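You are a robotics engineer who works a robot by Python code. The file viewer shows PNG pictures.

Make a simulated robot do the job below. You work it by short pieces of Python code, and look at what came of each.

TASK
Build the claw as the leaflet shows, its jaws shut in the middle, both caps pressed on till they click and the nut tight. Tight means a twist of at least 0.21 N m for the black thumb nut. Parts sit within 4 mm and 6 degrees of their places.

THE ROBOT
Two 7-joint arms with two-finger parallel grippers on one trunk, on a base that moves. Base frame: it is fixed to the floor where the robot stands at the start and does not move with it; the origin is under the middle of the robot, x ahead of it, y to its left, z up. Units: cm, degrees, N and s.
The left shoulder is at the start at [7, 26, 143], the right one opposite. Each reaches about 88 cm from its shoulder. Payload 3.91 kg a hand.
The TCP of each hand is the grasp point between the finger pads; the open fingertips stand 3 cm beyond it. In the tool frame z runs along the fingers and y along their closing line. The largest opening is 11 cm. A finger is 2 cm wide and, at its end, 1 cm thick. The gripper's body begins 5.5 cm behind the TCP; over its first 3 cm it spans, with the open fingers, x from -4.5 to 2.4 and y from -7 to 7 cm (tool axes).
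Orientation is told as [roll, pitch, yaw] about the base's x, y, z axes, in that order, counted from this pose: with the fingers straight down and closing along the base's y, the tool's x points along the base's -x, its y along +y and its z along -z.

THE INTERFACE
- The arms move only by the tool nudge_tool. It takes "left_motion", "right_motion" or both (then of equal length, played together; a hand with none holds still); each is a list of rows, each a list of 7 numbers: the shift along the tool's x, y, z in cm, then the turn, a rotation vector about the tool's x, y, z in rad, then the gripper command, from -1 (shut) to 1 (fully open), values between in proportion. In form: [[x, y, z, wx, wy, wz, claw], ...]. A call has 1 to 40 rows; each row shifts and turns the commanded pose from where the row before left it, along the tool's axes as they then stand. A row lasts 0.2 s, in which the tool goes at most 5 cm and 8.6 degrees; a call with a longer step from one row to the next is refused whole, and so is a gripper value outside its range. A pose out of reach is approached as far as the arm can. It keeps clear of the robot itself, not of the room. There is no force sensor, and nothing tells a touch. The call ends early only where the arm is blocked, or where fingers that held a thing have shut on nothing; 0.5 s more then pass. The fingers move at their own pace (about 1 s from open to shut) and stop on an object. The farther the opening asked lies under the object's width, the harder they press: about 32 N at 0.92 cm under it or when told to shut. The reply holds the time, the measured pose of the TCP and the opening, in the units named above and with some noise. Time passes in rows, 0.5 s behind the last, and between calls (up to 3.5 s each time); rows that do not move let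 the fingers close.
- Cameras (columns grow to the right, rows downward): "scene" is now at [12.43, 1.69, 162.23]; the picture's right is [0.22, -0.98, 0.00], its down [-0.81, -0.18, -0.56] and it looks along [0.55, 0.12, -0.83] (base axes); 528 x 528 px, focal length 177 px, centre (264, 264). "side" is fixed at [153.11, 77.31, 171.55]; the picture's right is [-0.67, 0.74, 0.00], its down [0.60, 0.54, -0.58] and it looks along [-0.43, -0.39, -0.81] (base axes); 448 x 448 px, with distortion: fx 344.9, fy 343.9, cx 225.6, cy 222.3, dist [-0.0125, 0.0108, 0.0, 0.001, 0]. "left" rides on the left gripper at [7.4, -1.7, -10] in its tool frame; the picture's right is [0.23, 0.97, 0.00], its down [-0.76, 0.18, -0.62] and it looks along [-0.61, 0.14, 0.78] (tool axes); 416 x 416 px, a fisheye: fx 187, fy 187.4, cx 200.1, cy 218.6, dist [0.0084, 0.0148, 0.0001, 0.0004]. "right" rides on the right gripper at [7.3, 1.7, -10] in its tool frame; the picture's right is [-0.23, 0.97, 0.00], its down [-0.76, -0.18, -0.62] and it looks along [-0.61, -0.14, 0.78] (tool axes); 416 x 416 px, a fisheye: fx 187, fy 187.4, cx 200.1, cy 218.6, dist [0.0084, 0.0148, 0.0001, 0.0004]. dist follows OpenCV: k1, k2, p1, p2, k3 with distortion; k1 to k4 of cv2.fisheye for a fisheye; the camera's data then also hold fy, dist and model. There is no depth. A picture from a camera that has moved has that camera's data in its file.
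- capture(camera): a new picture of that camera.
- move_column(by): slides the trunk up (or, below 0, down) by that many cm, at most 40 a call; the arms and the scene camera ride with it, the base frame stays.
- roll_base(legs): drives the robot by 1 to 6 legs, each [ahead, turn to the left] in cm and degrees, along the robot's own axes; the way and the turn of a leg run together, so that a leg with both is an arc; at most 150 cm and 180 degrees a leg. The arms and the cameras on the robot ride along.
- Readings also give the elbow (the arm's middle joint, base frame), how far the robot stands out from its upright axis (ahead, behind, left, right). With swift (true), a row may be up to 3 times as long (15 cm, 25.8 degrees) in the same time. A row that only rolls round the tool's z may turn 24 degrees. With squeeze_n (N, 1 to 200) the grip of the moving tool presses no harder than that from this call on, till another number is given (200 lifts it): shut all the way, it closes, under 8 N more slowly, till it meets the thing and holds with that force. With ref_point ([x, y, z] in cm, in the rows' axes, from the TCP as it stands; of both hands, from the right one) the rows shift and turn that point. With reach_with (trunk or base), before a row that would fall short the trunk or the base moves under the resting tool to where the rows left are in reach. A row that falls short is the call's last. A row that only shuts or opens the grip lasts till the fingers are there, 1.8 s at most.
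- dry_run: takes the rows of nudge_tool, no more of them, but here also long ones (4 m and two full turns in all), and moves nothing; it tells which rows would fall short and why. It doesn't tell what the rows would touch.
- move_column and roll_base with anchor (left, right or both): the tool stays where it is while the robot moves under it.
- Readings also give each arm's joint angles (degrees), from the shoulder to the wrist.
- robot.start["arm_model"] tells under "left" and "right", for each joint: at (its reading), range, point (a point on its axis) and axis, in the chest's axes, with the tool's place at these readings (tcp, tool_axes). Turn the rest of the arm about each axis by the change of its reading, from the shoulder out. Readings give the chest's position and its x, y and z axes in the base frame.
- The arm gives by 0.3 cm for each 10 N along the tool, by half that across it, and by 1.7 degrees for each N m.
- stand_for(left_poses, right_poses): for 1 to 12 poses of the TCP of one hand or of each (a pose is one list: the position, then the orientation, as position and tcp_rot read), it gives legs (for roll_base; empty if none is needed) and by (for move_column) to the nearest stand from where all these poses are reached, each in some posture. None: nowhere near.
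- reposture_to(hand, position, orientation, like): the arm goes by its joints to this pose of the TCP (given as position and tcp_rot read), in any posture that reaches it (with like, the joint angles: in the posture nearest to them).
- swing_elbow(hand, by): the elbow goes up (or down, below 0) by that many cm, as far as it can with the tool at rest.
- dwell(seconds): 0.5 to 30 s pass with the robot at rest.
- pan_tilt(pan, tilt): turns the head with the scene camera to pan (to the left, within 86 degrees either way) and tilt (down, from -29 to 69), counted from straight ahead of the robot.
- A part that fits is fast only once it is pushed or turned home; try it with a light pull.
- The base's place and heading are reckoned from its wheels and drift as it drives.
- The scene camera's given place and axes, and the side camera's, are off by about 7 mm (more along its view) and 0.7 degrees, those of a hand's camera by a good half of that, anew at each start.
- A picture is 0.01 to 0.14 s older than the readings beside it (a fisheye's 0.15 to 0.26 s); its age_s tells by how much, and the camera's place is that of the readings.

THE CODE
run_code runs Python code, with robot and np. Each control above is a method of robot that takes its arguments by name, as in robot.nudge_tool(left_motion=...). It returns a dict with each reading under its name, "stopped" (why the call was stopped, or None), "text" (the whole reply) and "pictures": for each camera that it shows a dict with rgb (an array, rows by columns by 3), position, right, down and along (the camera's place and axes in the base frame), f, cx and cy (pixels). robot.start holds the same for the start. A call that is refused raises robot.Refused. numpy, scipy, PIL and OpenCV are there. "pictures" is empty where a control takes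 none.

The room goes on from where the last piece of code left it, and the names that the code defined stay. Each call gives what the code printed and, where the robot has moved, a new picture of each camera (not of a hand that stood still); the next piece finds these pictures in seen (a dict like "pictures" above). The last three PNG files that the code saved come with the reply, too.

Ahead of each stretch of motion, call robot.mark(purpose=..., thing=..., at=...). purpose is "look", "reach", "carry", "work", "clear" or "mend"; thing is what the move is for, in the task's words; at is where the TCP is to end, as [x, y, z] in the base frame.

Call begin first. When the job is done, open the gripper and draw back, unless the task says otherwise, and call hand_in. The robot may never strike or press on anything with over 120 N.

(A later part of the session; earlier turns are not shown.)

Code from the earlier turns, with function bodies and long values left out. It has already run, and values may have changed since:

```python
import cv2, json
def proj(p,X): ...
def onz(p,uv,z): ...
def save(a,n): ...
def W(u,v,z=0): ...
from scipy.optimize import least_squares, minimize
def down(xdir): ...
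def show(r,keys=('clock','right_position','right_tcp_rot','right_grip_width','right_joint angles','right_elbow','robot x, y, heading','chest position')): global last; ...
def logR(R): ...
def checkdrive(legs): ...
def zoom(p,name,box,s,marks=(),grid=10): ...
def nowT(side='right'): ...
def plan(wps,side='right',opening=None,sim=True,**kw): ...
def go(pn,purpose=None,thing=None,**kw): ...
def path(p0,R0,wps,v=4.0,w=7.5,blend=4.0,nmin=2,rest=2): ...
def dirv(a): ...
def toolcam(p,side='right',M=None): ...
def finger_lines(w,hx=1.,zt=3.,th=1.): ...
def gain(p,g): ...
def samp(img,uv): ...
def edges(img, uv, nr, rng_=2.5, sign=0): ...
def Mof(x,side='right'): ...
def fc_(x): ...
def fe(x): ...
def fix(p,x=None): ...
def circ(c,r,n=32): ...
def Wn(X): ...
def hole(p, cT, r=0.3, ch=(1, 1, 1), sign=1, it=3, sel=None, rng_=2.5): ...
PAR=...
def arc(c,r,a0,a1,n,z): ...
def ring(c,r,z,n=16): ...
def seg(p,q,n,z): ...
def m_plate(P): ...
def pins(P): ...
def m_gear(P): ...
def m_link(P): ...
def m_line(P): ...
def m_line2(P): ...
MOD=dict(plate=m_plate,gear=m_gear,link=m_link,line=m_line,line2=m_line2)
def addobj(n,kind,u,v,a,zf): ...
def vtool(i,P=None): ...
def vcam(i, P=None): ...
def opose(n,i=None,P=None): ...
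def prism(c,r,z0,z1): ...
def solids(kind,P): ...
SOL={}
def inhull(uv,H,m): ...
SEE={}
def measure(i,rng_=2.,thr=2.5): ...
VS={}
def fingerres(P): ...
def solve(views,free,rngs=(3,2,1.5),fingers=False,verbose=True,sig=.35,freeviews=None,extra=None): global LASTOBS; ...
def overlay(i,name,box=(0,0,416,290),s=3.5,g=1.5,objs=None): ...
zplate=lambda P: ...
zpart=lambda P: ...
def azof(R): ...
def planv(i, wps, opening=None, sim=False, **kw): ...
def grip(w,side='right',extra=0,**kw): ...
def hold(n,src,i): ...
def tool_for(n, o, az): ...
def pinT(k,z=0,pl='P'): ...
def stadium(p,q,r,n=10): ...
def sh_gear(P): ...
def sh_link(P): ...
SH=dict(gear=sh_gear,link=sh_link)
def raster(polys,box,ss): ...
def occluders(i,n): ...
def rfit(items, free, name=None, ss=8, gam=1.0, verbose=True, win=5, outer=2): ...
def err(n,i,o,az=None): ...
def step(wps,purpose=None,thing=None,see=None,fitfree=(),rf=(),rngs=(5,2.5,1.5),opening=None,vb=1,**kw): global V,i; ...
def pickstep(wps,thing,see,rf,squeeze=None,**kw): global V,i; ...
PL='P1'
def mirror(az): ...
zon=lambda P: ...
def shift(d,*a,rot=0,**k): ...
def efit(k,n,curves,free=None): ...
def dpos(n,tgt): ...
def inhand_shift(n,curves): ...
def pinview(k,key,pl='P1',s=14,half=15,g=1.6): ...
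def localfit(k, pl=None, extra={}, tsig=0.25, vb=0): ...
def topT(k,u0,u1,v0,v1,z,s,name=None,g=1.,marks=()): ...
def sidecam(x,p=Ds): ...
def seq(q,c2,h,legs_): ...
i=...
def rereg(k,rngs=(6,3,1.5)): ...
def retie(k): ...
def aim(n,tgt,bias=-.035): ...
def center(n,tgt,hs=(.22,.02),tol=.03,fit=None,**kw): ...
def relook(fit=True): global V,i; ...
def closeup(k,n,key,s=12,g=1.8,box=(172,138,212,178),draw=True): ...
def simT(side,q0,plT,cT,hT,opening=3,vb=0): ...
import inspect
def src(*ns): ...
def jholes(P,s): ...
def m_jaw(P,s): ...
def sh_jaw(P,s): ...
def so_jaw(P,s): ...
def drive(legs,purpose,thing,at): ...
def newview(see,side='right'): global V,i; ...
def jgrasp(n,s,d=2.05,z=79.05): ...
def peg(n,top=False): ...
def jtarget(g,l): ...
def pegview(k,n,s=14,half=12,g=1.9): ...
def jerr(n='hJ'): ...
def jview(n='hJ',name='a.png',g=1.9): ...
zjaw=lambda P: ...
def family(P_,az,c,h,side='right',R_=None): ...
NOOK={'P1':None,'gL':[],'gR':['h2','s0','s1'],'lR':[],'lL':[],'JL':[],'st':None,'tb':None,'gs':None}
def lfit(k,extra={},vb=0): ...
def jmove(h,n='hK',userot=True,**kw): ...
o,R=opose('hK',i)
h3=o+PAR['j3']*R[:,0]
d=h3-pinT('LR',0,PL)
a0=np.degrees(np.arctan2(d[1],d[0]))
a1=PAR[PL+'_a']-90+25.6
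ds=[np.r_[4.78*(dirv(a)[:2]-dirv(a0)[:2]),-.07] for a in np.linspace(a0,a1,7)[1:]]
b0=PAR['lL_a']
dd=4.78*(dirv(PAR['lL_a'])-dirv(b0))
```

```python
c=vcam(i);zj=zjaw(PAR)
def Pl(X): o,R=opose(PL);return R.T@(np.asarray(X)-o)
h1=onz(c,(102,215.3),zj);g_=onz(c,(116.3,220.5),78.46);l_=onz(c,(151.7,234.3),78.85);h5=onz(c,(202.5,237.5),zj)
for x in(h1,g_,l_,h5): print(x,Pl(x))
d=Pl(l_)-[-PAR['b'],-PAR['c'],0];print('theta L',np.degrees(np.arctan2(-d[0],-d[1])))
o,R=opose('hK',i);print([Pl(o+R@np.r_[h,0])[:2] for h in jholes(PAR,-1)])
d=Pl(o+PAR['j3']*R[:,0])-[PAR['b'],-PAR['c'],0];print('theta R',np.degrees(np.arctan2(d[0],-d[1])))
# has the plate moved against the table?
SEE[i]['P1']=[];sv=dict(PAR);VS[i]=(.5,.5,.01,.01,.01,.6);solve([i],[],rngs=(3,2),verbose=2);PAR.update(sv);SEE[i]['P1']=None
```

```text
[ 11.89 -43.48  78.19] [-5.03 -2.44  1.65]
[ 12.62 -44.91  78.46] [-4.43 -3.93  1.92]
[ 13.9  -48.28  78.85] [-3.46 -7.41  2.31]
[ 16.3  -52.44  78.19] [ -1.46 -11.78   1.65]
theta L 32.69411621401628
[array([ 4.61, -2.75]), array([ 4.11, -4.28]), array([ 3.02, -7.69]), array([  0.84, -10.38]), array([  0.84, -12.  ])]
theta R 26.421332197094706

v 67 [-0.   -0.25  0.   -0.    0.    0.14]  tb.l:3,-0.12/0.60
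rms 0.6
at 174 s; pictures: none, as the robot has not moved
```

```python
d=l_-g_;addobj('JL','jawL',g_[0],g_[1],np.degrees(np.arctan2(d[1],d[0])),zjaw)
for n in('gL','lL'): PAR[n+'_a']=PAR[PL+'_a']-90-32.3
o,R=opose('hK',i);addobj('JR','jawR',o[0],o[1],azof(R),zjaw)
robot.mark(purpose='clear',thing='green jaw (right)',at=W(*(vtool(i)[0]+[-1.5,1.5,6])).round(1).tolist())
grip(2.3)
NOOK={'P1':None,'gL':[],'gR':[],'lR':[],'lL':[],'JL':[],'JR':[],'st':None,'tb':None}
shift([[0,0,2.5],[-1.5,1.5,6]],see=NOOK,v=2.5,blend=1,rest=1,vb=0);lfit(i)
JC=['h1','h4','h5','a0','a1','b0','b1','e']
for n in('JL','JR'): efit(i,n,JC)
overlay(i,'a.png',(90,50,290,240),6.5,1.6);iJR=i
ims=[zoom(vcam(k),None,tuple(int(x) for x in np.r_[proj(vcam(k),np.array([95,-4.8,76.5]))-[30,25],proj(vcam(k),np.array([95,-4.8,76.5]))+[30,25]]),9) for k in(45,46,48)]
save(np.hstack(ims),'b.png')
```

```text
clock 174.7 
right_position [72.04, -4.78, 80.8] ('T', array([ 19.13, -49.55,  80.8 ]))
right_grip_width 2.29 
clock 176.2 
right_position [69.83, -4.06, 86.75] ('T', array([ 17.46, -47.93,  86.75]))
right_grip_width 2.29 
right_joint angles [-10.0, 97.9, -64.5, 77.2, -16.5, 20.1, -155.0] 
right_elbow [60.05, 7.21, 133.13] ('T', array([ 13.63, -33.51, 133.13]))
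chest position [31.4, 64.46, 130.87] ('T', array([ 13.04,  30.51, 130.87]))
target [ 17.78 -48.14  86.73]
view 68 tool T [ 17.62 -47.99  86.7 ] tilt/az [-0.19  0.15] 55.32 mount [ 7.38  1.88 -9.91]
fit-cmd [-0.104, 0.051, -0.024] [-0.17  0.05  0.  ]
JL_u=12.593(0.010) JL_v=-45.060(0.013) JL_a=-68.250(0.139)
v 68 [ 0.05 -0.14 -0.07  0.   -0.01  0.11]  JL.h1:16,0.39/0.22 JL.h4:12,0.07/0.30 JL.a0:13,-0.27/0.16 JL.a1:16,-0.28/0.45 JL.b0:8,-0.34/0.09 JL.b1:10,-0.36/0.56 JL.e:9,-0.00/0.20
rms 0.428
JR_u=21.217(0.006) JR_v=-44.510(0.010) JR_a=-103.057(0.092)
v 68 [ 0.05 -0.14 -0.07  0.   -0.01  0.11]  JR.h1:16,-0.01/0.24 JR.h4:7,-0.39/0.23 JR.h5:14,0.09/0.65 JR.a0:16,0.04/0.19 JR.a1:16,0.10/0.15 JR.b0:10,0.04/0.13 JR.b1:10,-0.06/0.22 JR.e:9,0.34/0.26
rms 0.344
at 176 s; pictures: scene, right, side, a.png, b.png
```

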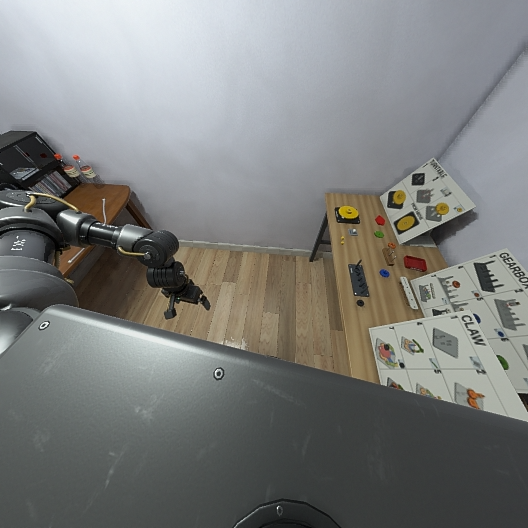

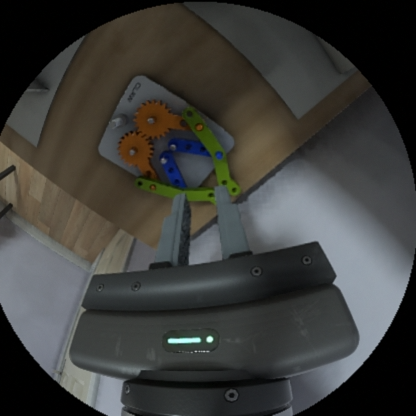

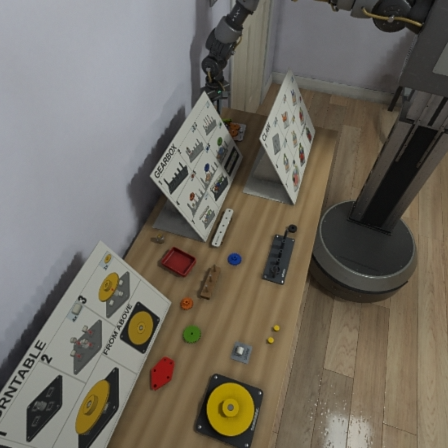

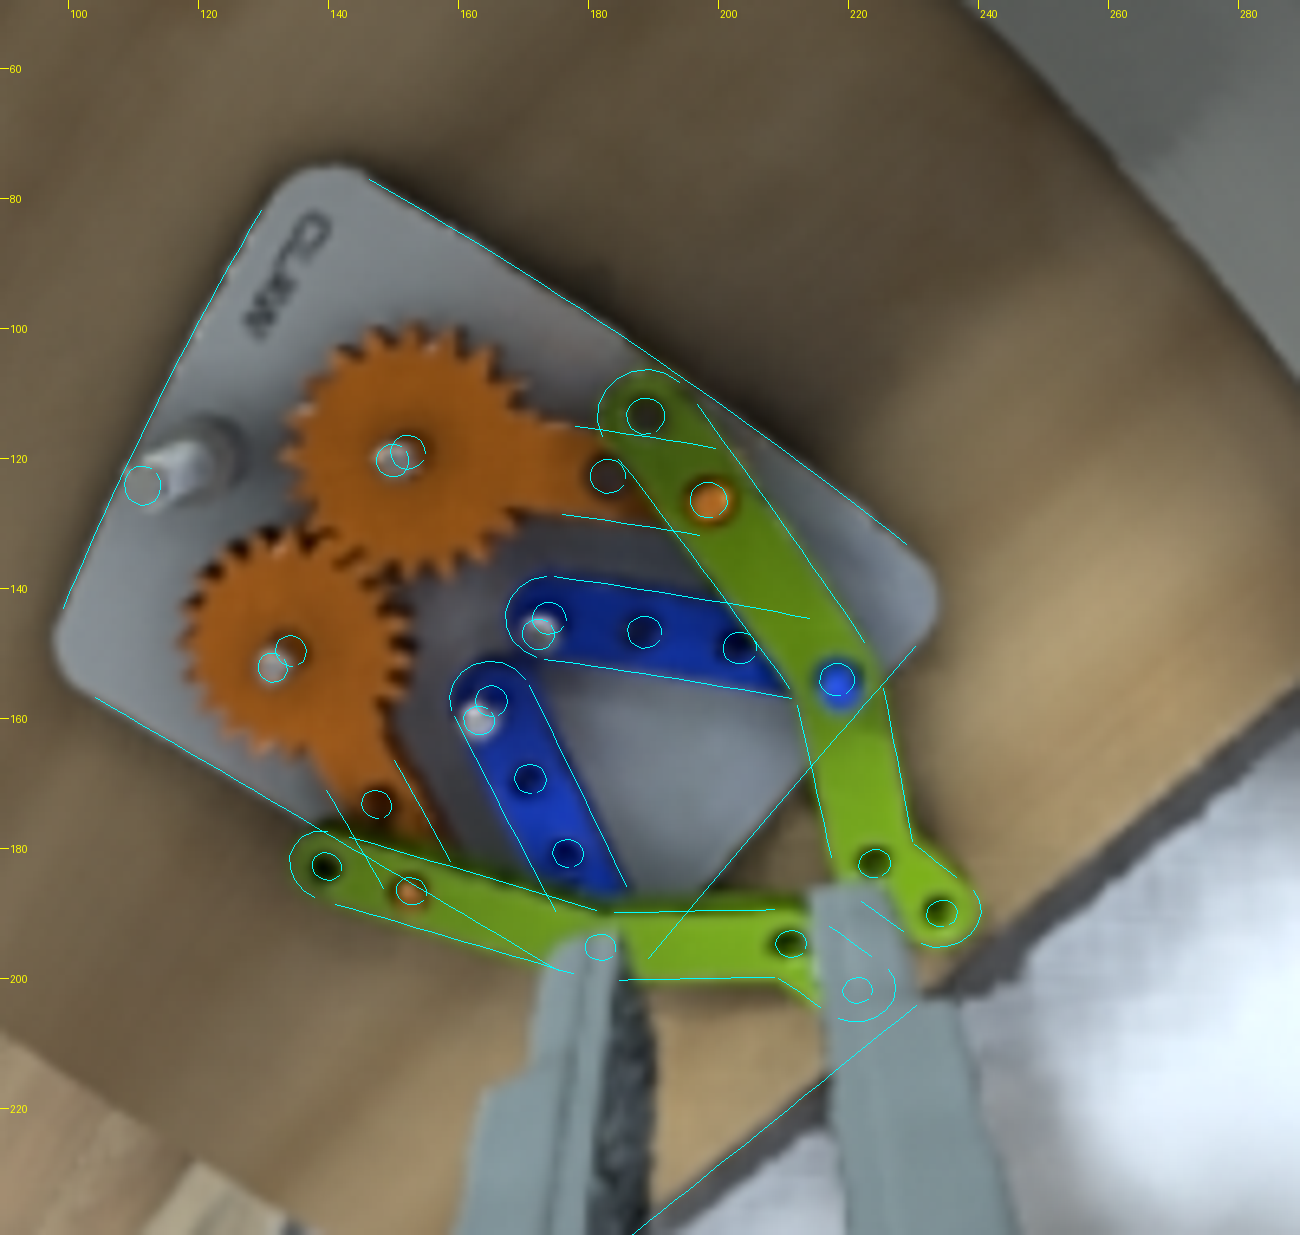

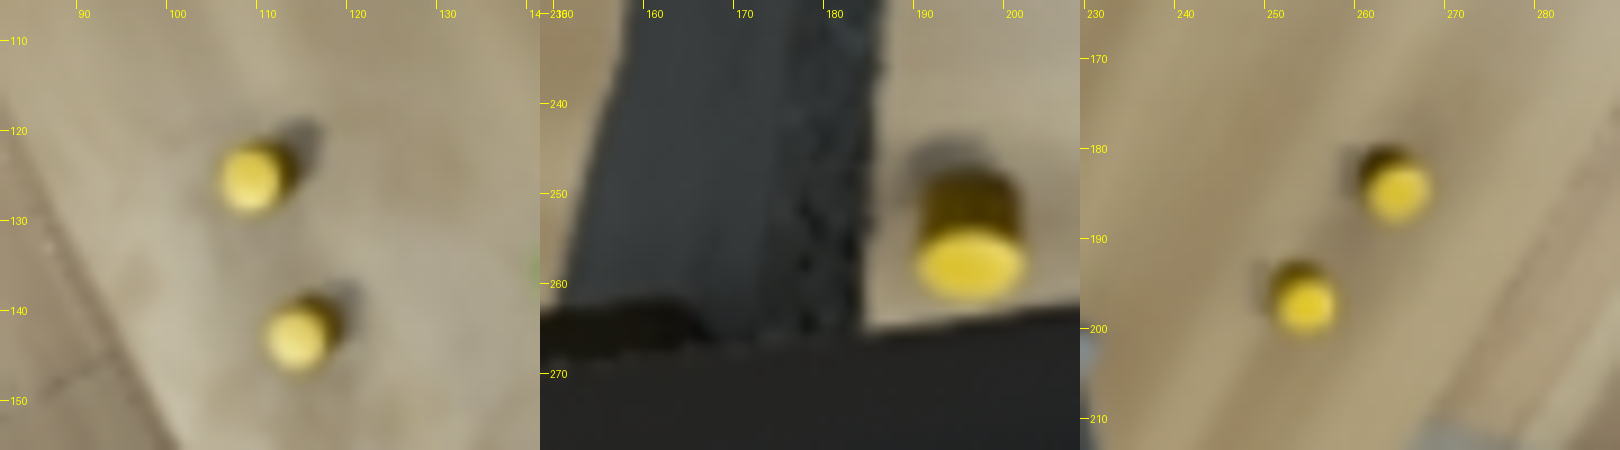

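```python
YEL=(.5,.5,-1);PAR.update(rcap=.75,hcap=1.2)
MOD['cap']=lambda P:{'t':(*ring((0,0),P['rcap'],0,28),YEL,-1)}
SOL['cap']=lambda P:[prism((0,0),P['rcap'],-P['hcap'],0)]
SH['cap']=lambda P:dict(polys=[ring((0,0),P['rcap'],0,28)[0]],th=P['hcap'],mask=[prism((0,0),.05,0,0)],holes=[])
zcap=lambda P:P['zT']+P['hcap']
t=onz(vcam(46),(196.2,258.1),zcap(PAR));addobj('c1','cap',t[0],t[1],0,zcap);SEE[46]['c1']=[]
rfit([(46,'c1')],['c1_u','c1_v','rcap','hcap'],'b.png')
pn=planv(i,[((18,-43,96),50),((22,-37,105),45)],opening=3.0,sim=True,rest=0)
go(pn,'reach','yellow cap (first)')
LEGS=[[32,40]];at=checkdrive(LEGS)
```

```text
rfit c1_u=92.853 c1_v=-4.356 rcap=0.701 hcap=1.228 rms 7.18
 sim 8 [  -3.  129.  -66.  117.  -15.   14. -131.] el [ 15. -27. 153.] {'claw': 10.4, 'gear': 4.4, 'turn': 66.1, 'wall': 4.8} lim 18 
clock 178.3 
right_position [68.86, 7.85, 105.08] ('T', array([ 21.82, -36.8 , 105.08]))
right_grip_width 3.0 
right_joint angles [-2.2, 129.3, -66.6, 117.0, -16.2, 13.3, -131.2] 
right_elbow [58.38, 13.45, 152.37] ('T', array([ 14.87, -27.17, 152.37]))
chest position [31.4, 64.5, 130.92] ('T', array([ 13.05,  30.54, 130.92]))
target [ 22. -37. 105.]
[21.04 30.21  2.6 ] leg 39.8 colv 19.3 R [ 41.4 -34.8 105.1] {'claw': 8.4, 'gear': 9.6, 'turn': 49.9, 'wall': 17.4} L [50. 65. 90.] 68.3
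[28.96 31.26 12.6 ] leg 44.7 colv 16.9 R [ 60.3 -29.2 105.1] {'claw': 10.8, 'gear': 14.7, 'turn': 35.4, 'wall': 23.0} L [51. 71. 90.] 73.7
[36.57 33.68 22.6 ] leg 51.3 colv 16.4 R [ 78.  -20.4 105.1] {'claw': 25.3, 'gear': 23.9, 'turn': 28.6, 'wall': 31.8} L [51. 77. 90.] 79.6
[43.65 37.38 32.6 ] leg 58.7 colv 17.6 R [ 93.8  -8.7 105.1] {'claw': 42.8, 'gear': 38.4, 'turn': 35.2, 'wall': 43.5} L [51. 82. 90.] 83.1
at 178 s; pictures: scene, right, side, b.png
```

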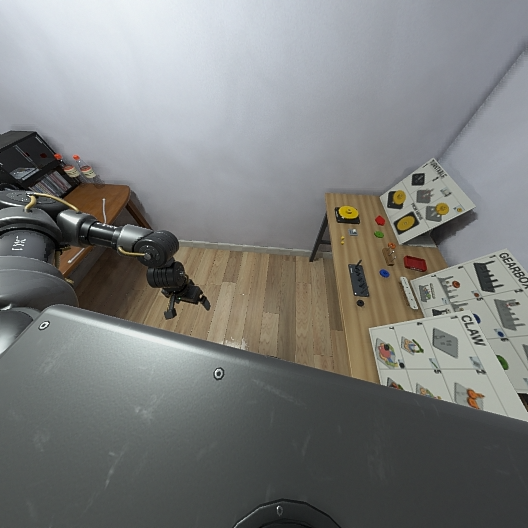

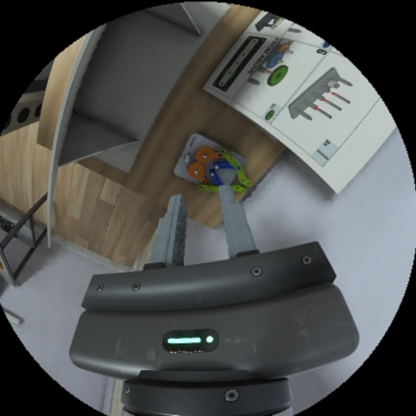

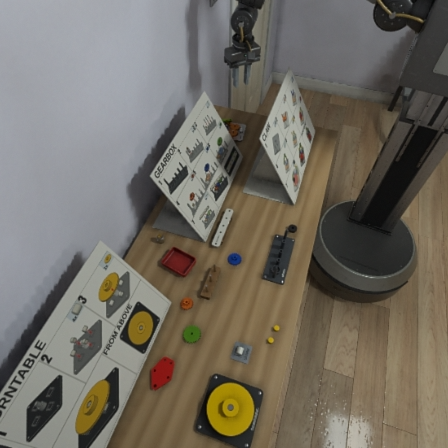

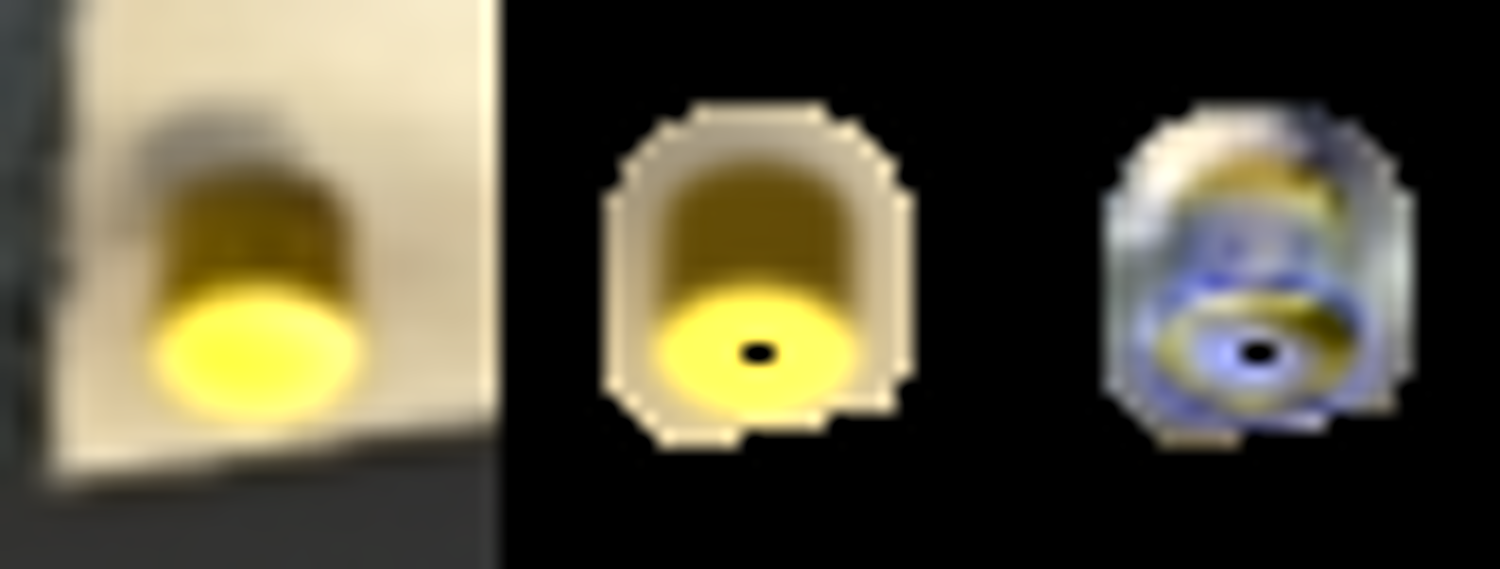

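```python
LEGS=[[30,41]];at=checkdrive(LEGS)
drive(LEGS,'reach','yellow cap (first)',at)
newview({'c1':[]})
def findyel(k,near,rad=1.6,z=None):
    c=vcam(k);z=z or zcap(PAR);g=np.arange(-rad,rad,.05);U,Vv=np.meshgrid(g+near[0],g+near[1]);uv=proj(c,np.stack([U,Vv,0*U+z],-1)).astype(np.float32)
    I=cv2.remap(c['rgb'].astype(np.float32),uv[...,0],uv[...,1],cv2.INTER_CUBIC);y=(I@np.array(YEL))*I[...,1];m=y>(y.max()+np.median(y))/2
    return np.array([U[m].mean(),Vv[m].mean(),z])
t=findyel(i,(93,-4.4));t2=findyel(i,(96.9,-5.2));print(t,t2)
topT(i,80,110,-20,2,zcap(PAR),40,'a.png',1.1,marks=[t,t2]);
```

```text
[20.54 30.25  2.85] leg 39.6 colv 19.2 R [ 41.2 -34.6 105.1] {'claw': 8.3, 'gear': 9.7, 'turn': 50.1, 'wall': 17.6} L [49. 66. 90.] 68.4
[27.95 31.28 13.1 ] leg 44.2 colv 16.8 R [ 59.8 -28.9 105.1] {'claw': 10.2, 'gear': 15.0, 'turn': 35.9, 'wall': 23.3} L [50. 71. 90.] 73.9
[35.07 33.63 23.35] leg 50.3 colv 16.1 R [ 77.2 -19.9 105.1] {'claw': 24.6, 'gear': 24.1, 'turn': 29.3, 'wall': 32.3} L [49. 77. 90.] 79.6
[41.65 37.2  33.6 ] leg 57.3 colv 17.2 R [ 92.6  -8.  105.1] {'claw': 41.9, 'gear': 38.4, 'turn': 35.9, 'wall': 44.2} L [48. 82. 90.] 82.8
clock 181.0 
right_position [119.87, 64.22, 105.17] ('T', array([ 92.41,  -8.57, 105.17]))
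right_grip_width 3.0 
robot x, y, heading [54.68, 82.95, 59.0] 
chest position [54.45, 83.32, 130.89] ('T', array([ 42.03,  37.33, 130.89]))
(array([ 42.03,  37.33, 130.89]), np.float64(32.96057959739647))
view 69 tool T [ 92.32  -8.54 105.03] tilt/az [ 0.27 -0.22] 85.43 mount [ 7.38  1.61 -9.81]
[92.85 -4.51 76.99] [96.58 -5.23 76.99]
at 181 s; pictures: scene, right, left, side, a.png
```

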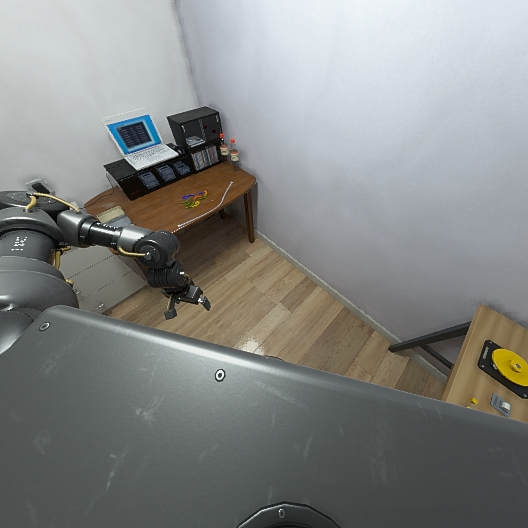

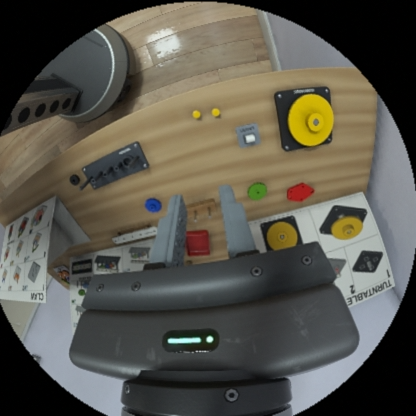

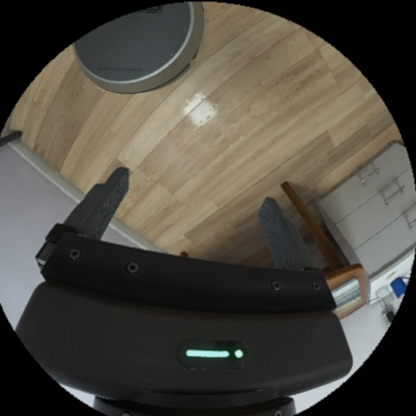

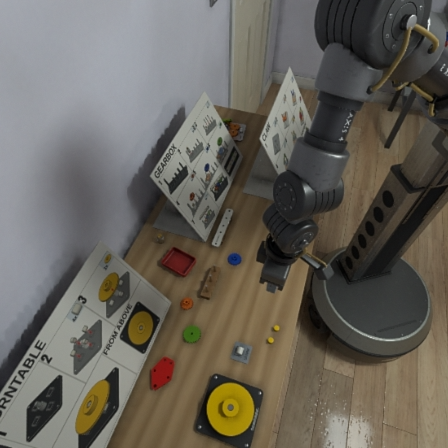

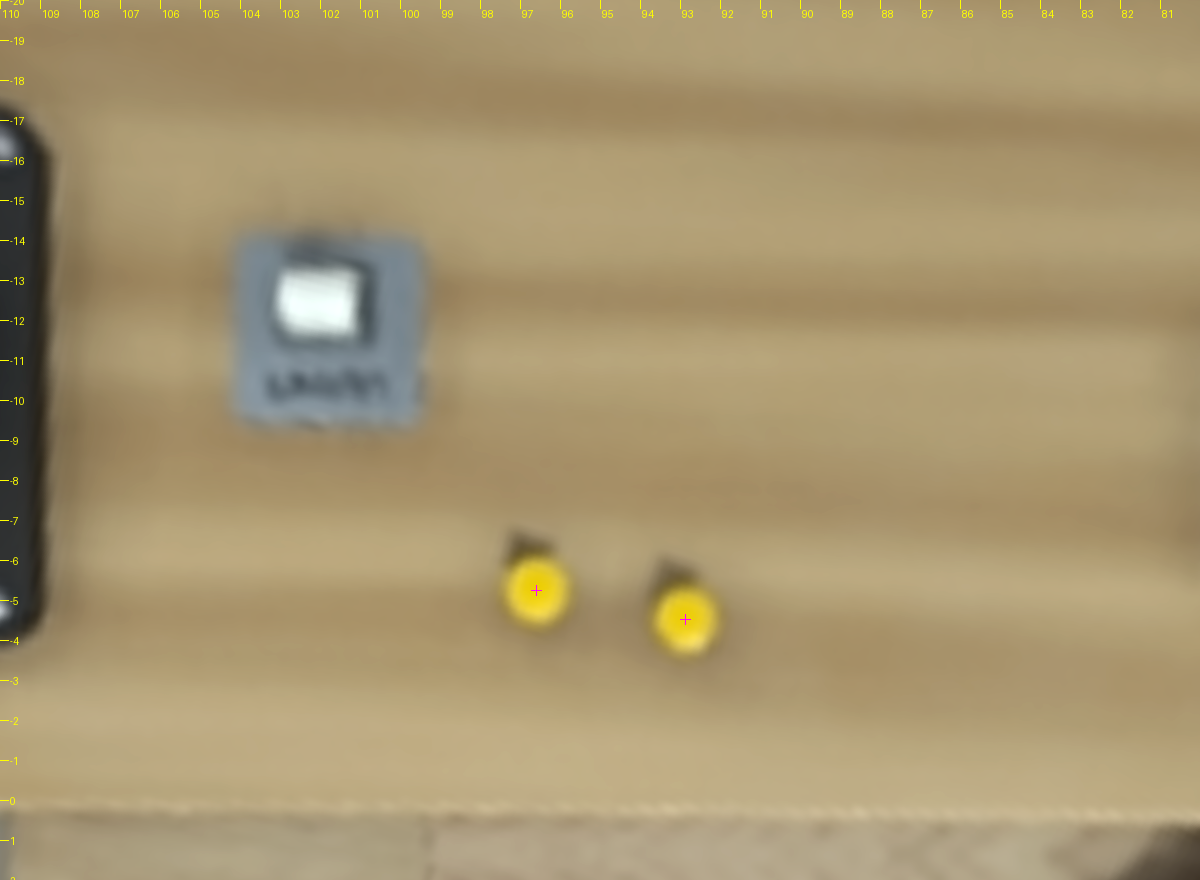

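```python
iCaps=i;addobj('c1','cap',t[0],t[1],0,zcap);addobj('c2','cap',t2[0],t2[1],0,zcap);PAR['hcap']=1.2
p_=np.r_[t[:2]-.15*dirv(85)[:2],79.15]
step([(p_+[0,0,7],85),(p_+[0,0,2.4],85)],'reach','yellow cap (first)',see={'c1':[],'c2':[]},opening=2.6,sim=True,rest=3)
for k in range(6): PAR['v%d_%d'%(i,k)]=PAR.get('v%d_%d'%(i,k),0)*.4
for n in('c1','c2'):
    t=findyel(i,opose(n)[0],1.3);PAR[n+'_u'],PAR[n+'_v']=t[:2];print(t)
rfit([(i,'c1')],['c1_u','c1_v','rcap','hcap'],'b.png');overlay(i,'a.png',(150,150,270,230),10,1.);
```

```text
sim 11 [ -13.   91.  -49.   99.  -29.   -7. -138.] el [ 84. -12. 129.] {'claw': 39.1, 'gear': 32.2, 'turn': 28.4, 'wall': 39.5} lim 20 
clock 183.2 
right_position [118.39, 67.99, 81.77] ('T', array([92.73, -4.53, 81.77]))
right_grip_width 2.6 
right_joint angles [-11.7, 91.0, -49.1, 99.2, -29.4, -7.0, -137.3] 
right_elbow [113.73, 57.59, 128.74] ('T', array([ 83.98, -11.83, 128.74]))
chest position [54.33, 82.98, 130.86] ('T', array([ 41.77,  37.07, 130.86]))
target [92.84 -4.66 81.55]
view 70 tool T [92.76 -4.53 81.58] tilt/az [ 0.02 -0.08] 85.01 mount [ 7.36  1.73 -9.76]
fit-cmd [0.0, 0.0, 0.0] [ 0. -0.  0.]
[92.92 -4.62 76.96]
[96.66 -5.32 76.96]
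rfit c1_u=92.877 c1_v=-4.778 rcap=0.725 hcap=0.983 rms 6.99
at 183 s; pictures: scene, right, side, b.png, a.png
```

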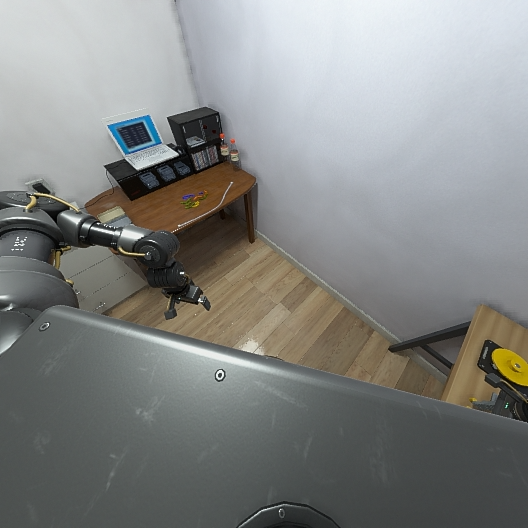

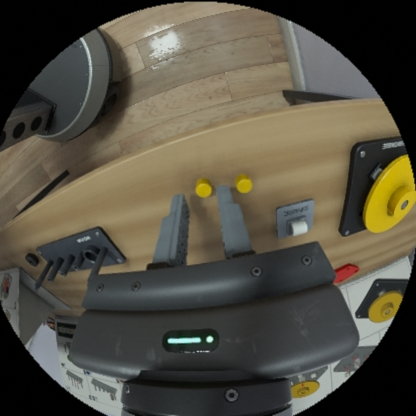

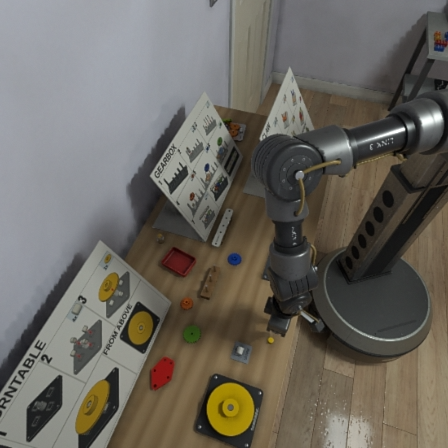

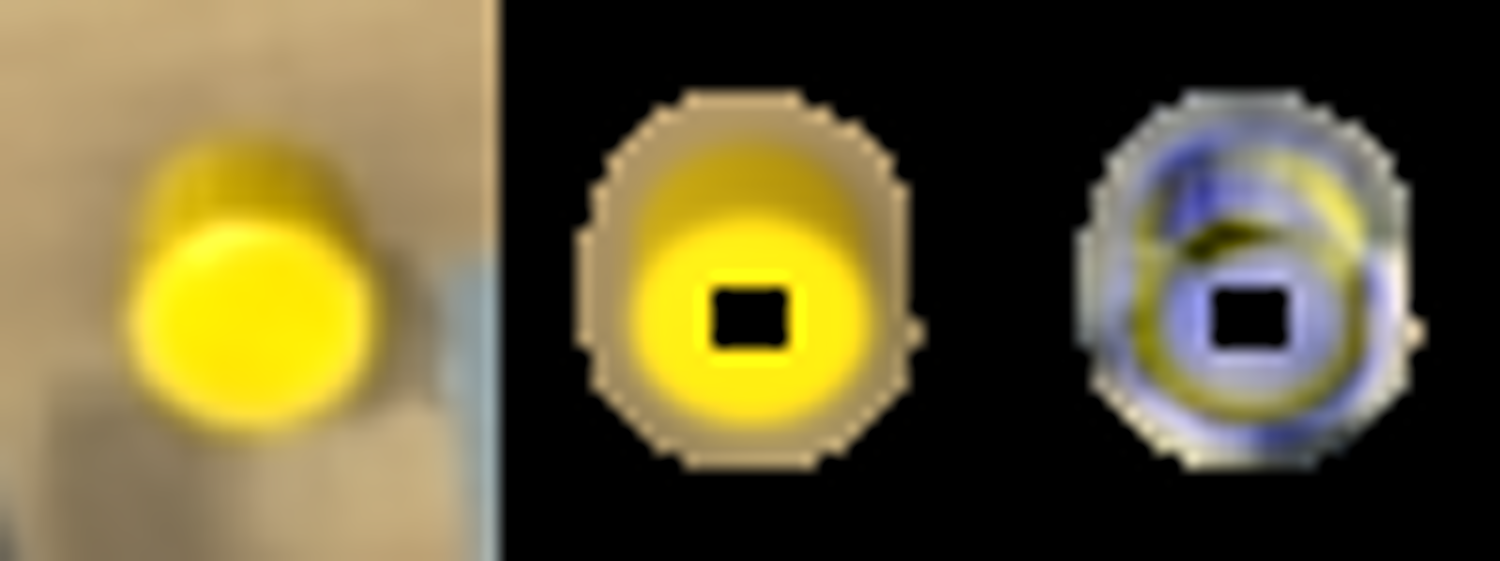

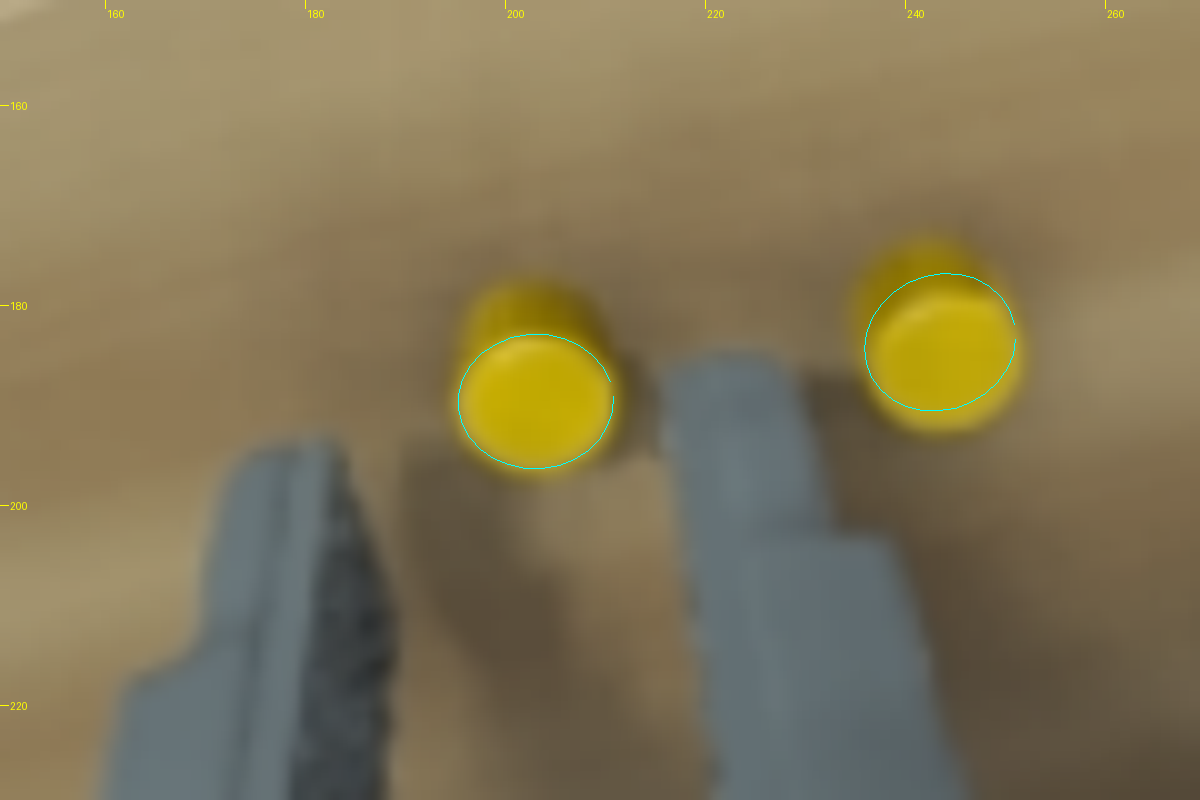

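```python
PAR.update(hcap=1.13,rcap=.735)
rfit([(i,'c1')],['c1_u','c1_v']);t=opose('c1')[0]
pickstep([(np.r_[t[:2]-.12*dirv(85)[:2],79.12],85)],'yellow cap (first)',{'c1':[],'c2':[]},[],v=1.5)
R=vtool(i)[1];w=np.degrees(logR(down(azof(R))@R.T));PAR['v%d_3'%i],PAR['v%d_4'%i]=w[0],w[1]
overlay(i,'a.png',(160,170,260,240),12,1.);
```

```text
rfit c1_u=92.897 c1_v=-4.720 rms 7.19
clock 184.3 
right_position [118.72, 67.75, 79.15] ('T', array([92.93, -4.89, 79.15]))
right_grip_width 2.6 
right_joint angles [-10.9, 86.6, -48.5, 94.3, -30.7, -7.0, -140.4] 
right_elbow [113.27, 57.48, 126.0] ('T', array([ 83.52, -11.72, 126.  ]))
chest position [54.32, 82.99, 130.86] ('T', array([ 41.76,  37.09, 130.86]))
target [92.89 -4.84 79.12]
clock 185.1 
right_position [118.63, 67.81, 79.02] ('T', array([92.87, -4.8 , 79.02]))
right_grip_width 1.43 
view 71 tool T [92.93 -4.9  79.13] tilt/az [ 0.06 -0.07] 84.96 mount [  7.25   1.76 -10.06]
fit-cmd [0.046, -0.061, 0.006] [-0.07 -0.06 -0.04]
at 185 s; pictures: scene, right, side, a.png
```

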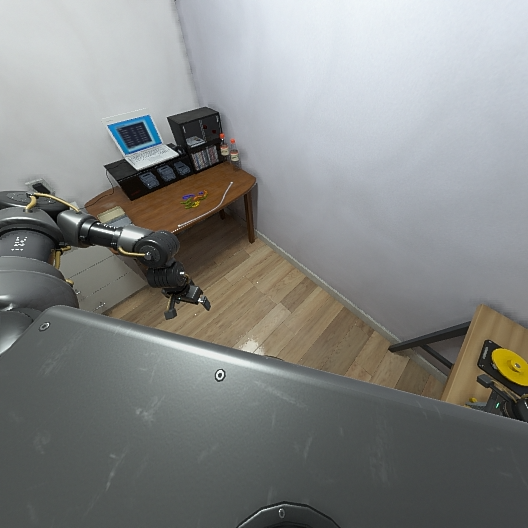

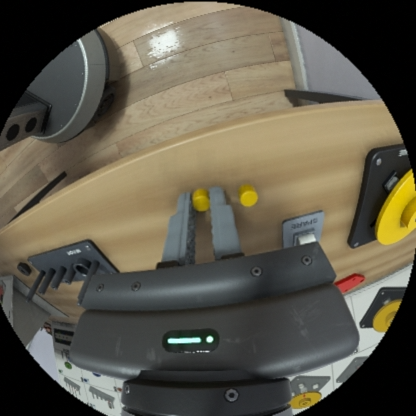

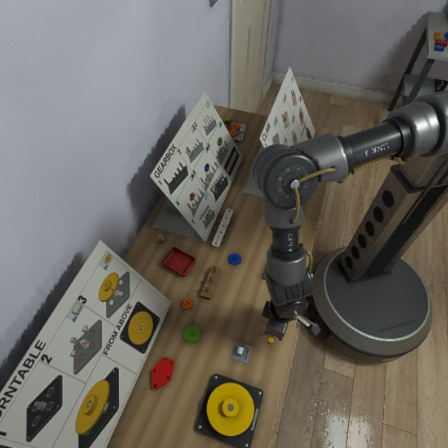

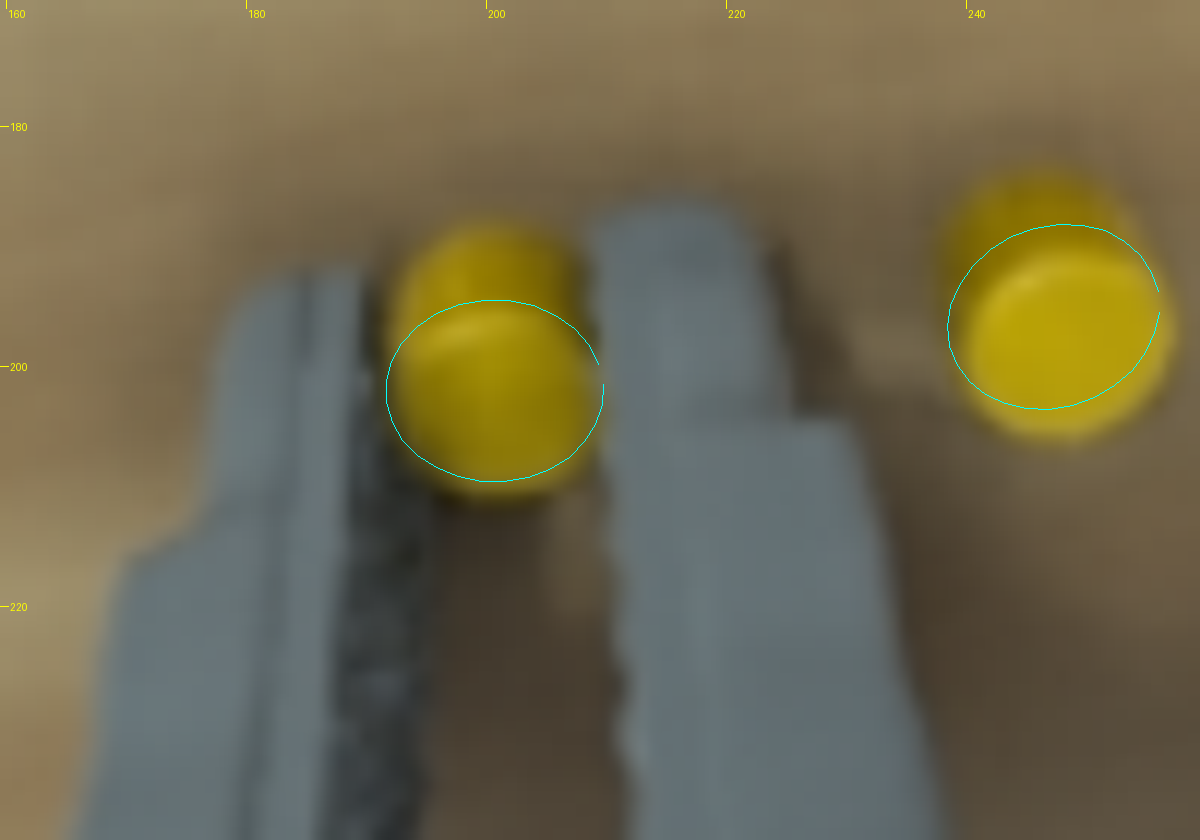

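```python
def silfit(k,n,free,r='rcap',h='hcap',ch=YEL,cf=.08,rng_=2.5,name=None,sign=-1,norm=False,vb=1):
    c=vcam(k);img=c['rgb']@np.array(ch,float)
    if norm: img=100*img/(c['rgb'].sum(2)+30)
    def pts(P):
        o,R=opose(n,k,P);X=np.vstack([ring((0,0),P[r]-a,z,72)[0] for a,z in((cf,0),(0,-cf),(0,-P[h]+cf),(cf,-P[h]))]);return proj(c,o+X@R.T)
    N=np.c_[np.cos(np.radians(np.arange(0,360,7.5))),np.sin(np.radians(np.arange(0,360,7.5)))]
    for it in range(3):
        uv=pts(PAR);sup=uv[(uv@N.T).argmax(0)];ok=np.ones(len(N),bool);sv=SEE[k];SEE[k]={n:[]}
        for H in occluders(k,n): ok&=~inhull(sup,H,1.0)
        SEE[k]=sv;d,m=edges(img[...,None],sup,N,rng_ if it==0 else 1.8,sign);ok&=m>.3*np.median(m[ok]);tg=(sup*N).sum(1)+d
        f=lambda x:((pts({**PAR,**dict(zip(free,x))})@N.T).max(0)-tg)[ok]
        s=least_squares(f,[PAR[a] for a in free],loss='soft_l1',f_scale=.3,x_scale=.1);PAR.update(zip(free,map(float,s.x)))
    if vb: print('sil',k,n,{a:round(PAR[a],3) for a in free},ok.sum(),'mean %.2f rms %.2f'%(s.fun.mean(),s.fun.std()))
    if name:
        m=sup.mean(0).astype(int);hw=int(np.ptp(sup,axis=0).max()/2+8);zoom(gain(c,1.3),name,(m[0]-hw,m[1]-hw,m[0]+hw,m[1]+hw),400//hw,[np.vstack([sup,sup[:1]])]+list((sup+d[:,None]*N)[ok]),5)
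PAR.update(rcap=.78,hcap=1.18)
silfit(70,'c1',['c1_u','c1_v','rcap','hcap'],name='a.png');PAR['c2_u']+=.05;PAR['c2_v']-=.2
silfit(71,'c2',['c2_u','c2_v','rcap','hcap']);silfit(70,'c2',['c2_u','c2_v','rcap','hcap']);silfit(46,'c1',['c1_u','c1_v','rcap','hcap'],rng_=4)
```

```text
sil 70 c1 {'c1_u': 92.9, 'c1_v': -4.651, 'rcap': 0.653, 'hcap': 1.419} 48 mean 0.04 rms 0.35
sil 71 c2 {'c2_u': 96.707, 'c2_v': -5.508, 'rcap': 0.685, 'hcap': 1.344} 48 mean 0.01 rms 0.15
sil 70 c2 {'c2_u': 96.659, 'c2_v': -5.416, 'rcap': 0.684, 'hcap': 1.299} 48 mean 0.00 rms 0.13
sil 46 c1 {'c1_u': 92.89, 'c1_v': -4.219, 'rcap': 0.696, 'hcap': 1.202} 42 mean 0.01 rms 0.23
at 185 s; pictures: a.png
```

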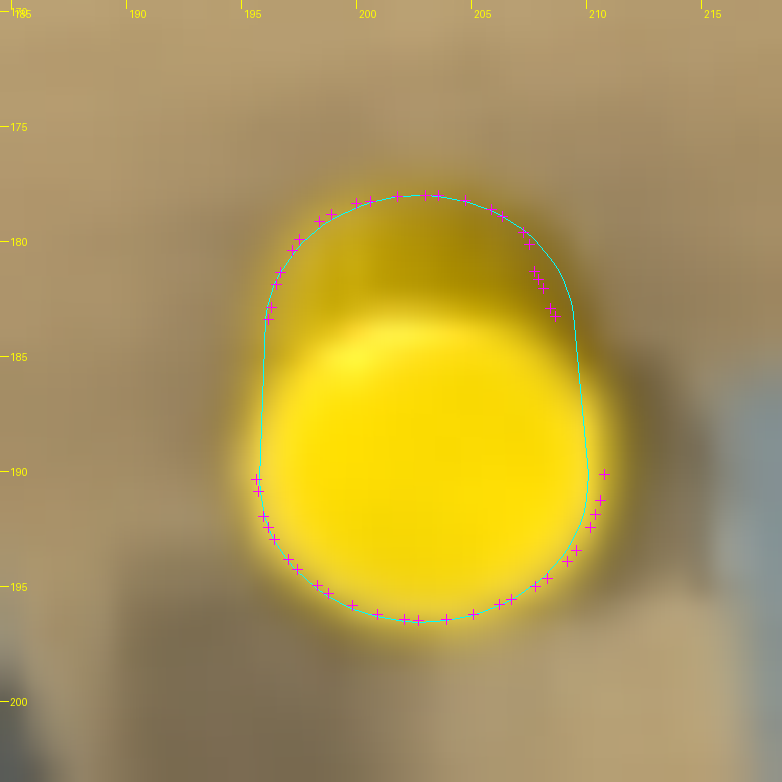

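```python
s_=inspect.getsource(silfit).replace("img=c['rgb']@np.array(ch,float)","img=(255*(c['rgb']/255.)**2.2)@np.array(ch,float)");SILSRC=s_;exec(s_)
addobj('c1','cap',92.9,-4.65,0,zcap)
for ch in (YEL,(.15,.15,-1)):
    PAR['c1_v']=-4.65;silfit(70,'c1',['c1_u','c1_v','rcap','hcap'],name='a.png',ch=ch)
    silfit(71,'c2',['c2_u','c2_v','rcap','hcap'],ch=ch);silfit(70,'c2',['c2_u','c2_v','rcap','hcap'],ch=ch);PAR['c1_v']=-4.2;silfit(46,'c1',['c1_u','c1_v','rcap','hcap'],rng_=4,ch=ch)
```

```text
sil 70 c1 {'c1_u': 92.923, 'c1_v': -4.634, 'rcap': 0.692, 'hcap': 1.395} 35 mean 0.01 rms 0.11
sil 71 c2 {'c2_u': 96.71, 'c2_v': -5.475, 'rcap': 0.711, 'hcap': 1.355} 37 mean -0.00 rms 0.11
sil 70 c2 {'c2_u': 96.658, 'c2_v': -5.375, 'rcap': 0.708, 'hcap': 1.333} 39 mean 0.00 rms 0.09
sil 46 c1 {'c1_u': 93.141, 'c1_v': -2.932, 'rcap': 0.722, 'hcap': 0.16} 48 mean -0.00 rms 0.08
sil 70 c1 {'c1_u': 92.954, 'c1_v': -4.606, 'rcap': 0.693, 'hcap': 1.153} 46 mean 0.01 rms 0.16
sil 71 c2 {'c2_u': 96.702, 'c2_v': -5.449, 'rcap': 0.707, 'hcap': 1.372} 48 mean -0.00 rms 0.11
sil 70 c2 {'c2_u': 96.669, 'c2_v': -5.361, 'rcap': 0.716, 'hcap': 1.305} 48 mean -0.00 rms 0.10
sil 46 c1 {'c1_u': 92.821, 'c1_v': -4.553, 'rcap': 0.661, 'hcap': 1.489} 48 mean -0.05 rms 0.31
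at 185 s; pictures: a.png
```

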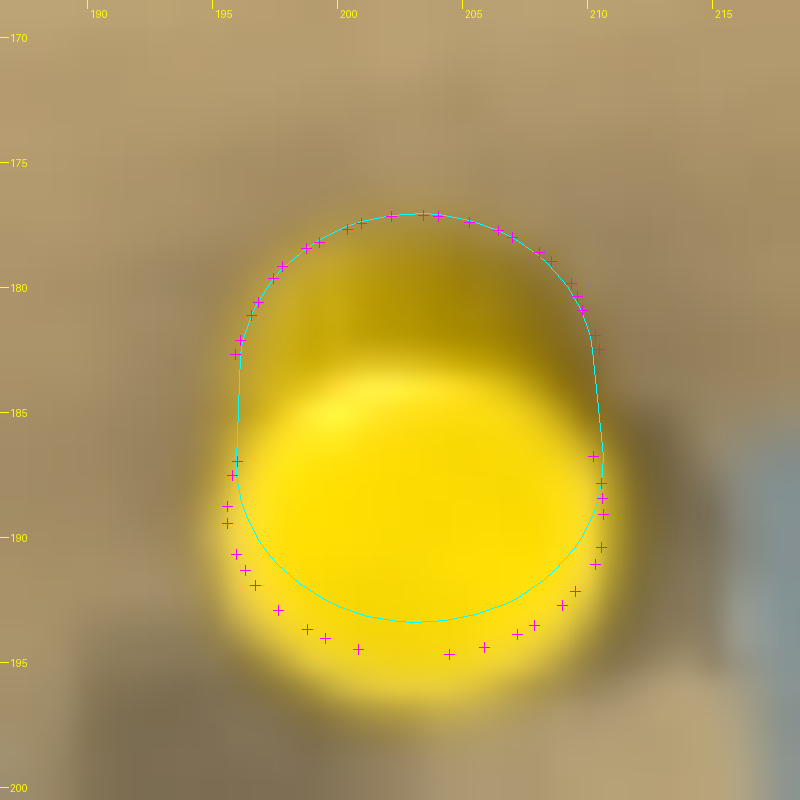

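```python
PAR.update(rcap=.715,hcap=1.25);addobj('c1','cap',92.9,-4.72,0,zcap);PAR['v%d_2'%i]=-.02
silfit(71,'c2',['c2_u','c2_v','hcap'],cf=.04)
silfit(i,'c1',['c1_u','c1_v'],cf=.04,name='a.png');hold('hC','c1',i);iC=i
pe=vtool(iCaps)[0]
pn=planv(i,[(vtool(i)[0]+[0,0,4],85),(pe,92)],sim=True,rest=0)
go(pn,'carry','yellow cap (first)')
BACK=[[-30,-40.6]];at=checkdrive(BACK)
assert last['right_grip_width']>1.2 and last['right_position'][2]>104
drive(BACK,'carry','yellow cap (first)',at)
newview({**NOOK,'hC':[]});rereg(i)
overlay(i,'b.png',(120,60,320,220),6.5,1.5);
```

```text
sil 71 c2 {'c2_u': 96.712, 'c2_v': -5.491, 'hcap': 1.267} 37 mean 0.00 rms 0.11
sil 71 c1 {'c1_u': 92.919, 'c1_v': -4.76} 29 mean 0.26 rms 0.38
held [ 0.14  0.03 -2.08] -84.95556085723223 [ 0.  0. -0.]
 sim 9 [  -5.  130.  -66.  117.  -13.   14. -137.] el [ 81.  -5. 153.] {'claw': 38.3, 'gear': 31.8, 'turn': 28.0, 'wall': 39.2} lim 17 
clock 187.3 
right_position [119.63, 64.24, 105.05] ('T', array([ 92.2 ,  -8.45, 105.05]))
right_grip_width 1.39 
right_joint angles [-4.0, 129.8, -66.7, 116.9, -14.0, 14.0, -137.3] 
right_elbow [108.29, 61.99, 152.44] ('T', array([ 81.03,  -5.49, 152.44]))
chest position [54.33, 82.95, 130.86] ('T', array([ 41.76,  37.05, 130.86]))
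target [ 92.32  -8.54 105.03]
[35.14 33.54 22.82] leg 50.3 colv 16.2 R [ 76.8 -20.2 105.1] {'claw': 24.3, 'gear': 23.7, 'turn': 29.9, 'wall': 31.8} L [50. 76. 90.] 79.4
[28.   31.26 12.67] leg 44.2 colv 16.9 R [ 59.5 -29.  105.1] {'claw': 10.7, 'gear': 15.3, 'turn': 35.9, 'wall': 23.0} L [50. 71. 90.] 73.7
[20.58 30.27  2.52] leg 39.6 colv 19.4 R [ 41.  -34.6 105.1] {'claw': 8.9, 'gear': 10.2, 'turn': 50.5, 'wall': 17.4} L [49. 65. 90.] 68.2
[13.09 30.6  -7.63] leg 37.4 colv 22.0 R [ 21.7 -36.8 105.1] {'claw': 10.9, 'gear': 10.9, 'turn': 67.3, 'wall': 15.1} L [47. 60. 90.] 63.0
clock 190.0 
right_position [68.87, 7.92, 104.95] ('T', array([ 21.86, -36.75, 104.95]))
right_grip_width 1.39 
robot x, y, heading [31.2, 64.24, 18.9] 
chest position [30.98, 64.28, 130.83] ('T', array([ 12.58,  30.53, 130.83]))
(array([ 12.58,  30.53, 130.83]), np.float64(-7.179783942997666))
view 72 tool T [ 21.87 -36.72 104.96] tilt/az [0.37 0.2 ] 51.81 mount [ 7.37  1.68 -9.97]

v 72 [ 0.23 -0.2   0.26 -0.11  0.17 -0.04] 
rms 0.237
T [33.09 31.33] 26.055028783017747 -> [32.78 31.38] 26.095399273981172
at 190 s; pictures: scene, right, left, side, a.png, b.png
```

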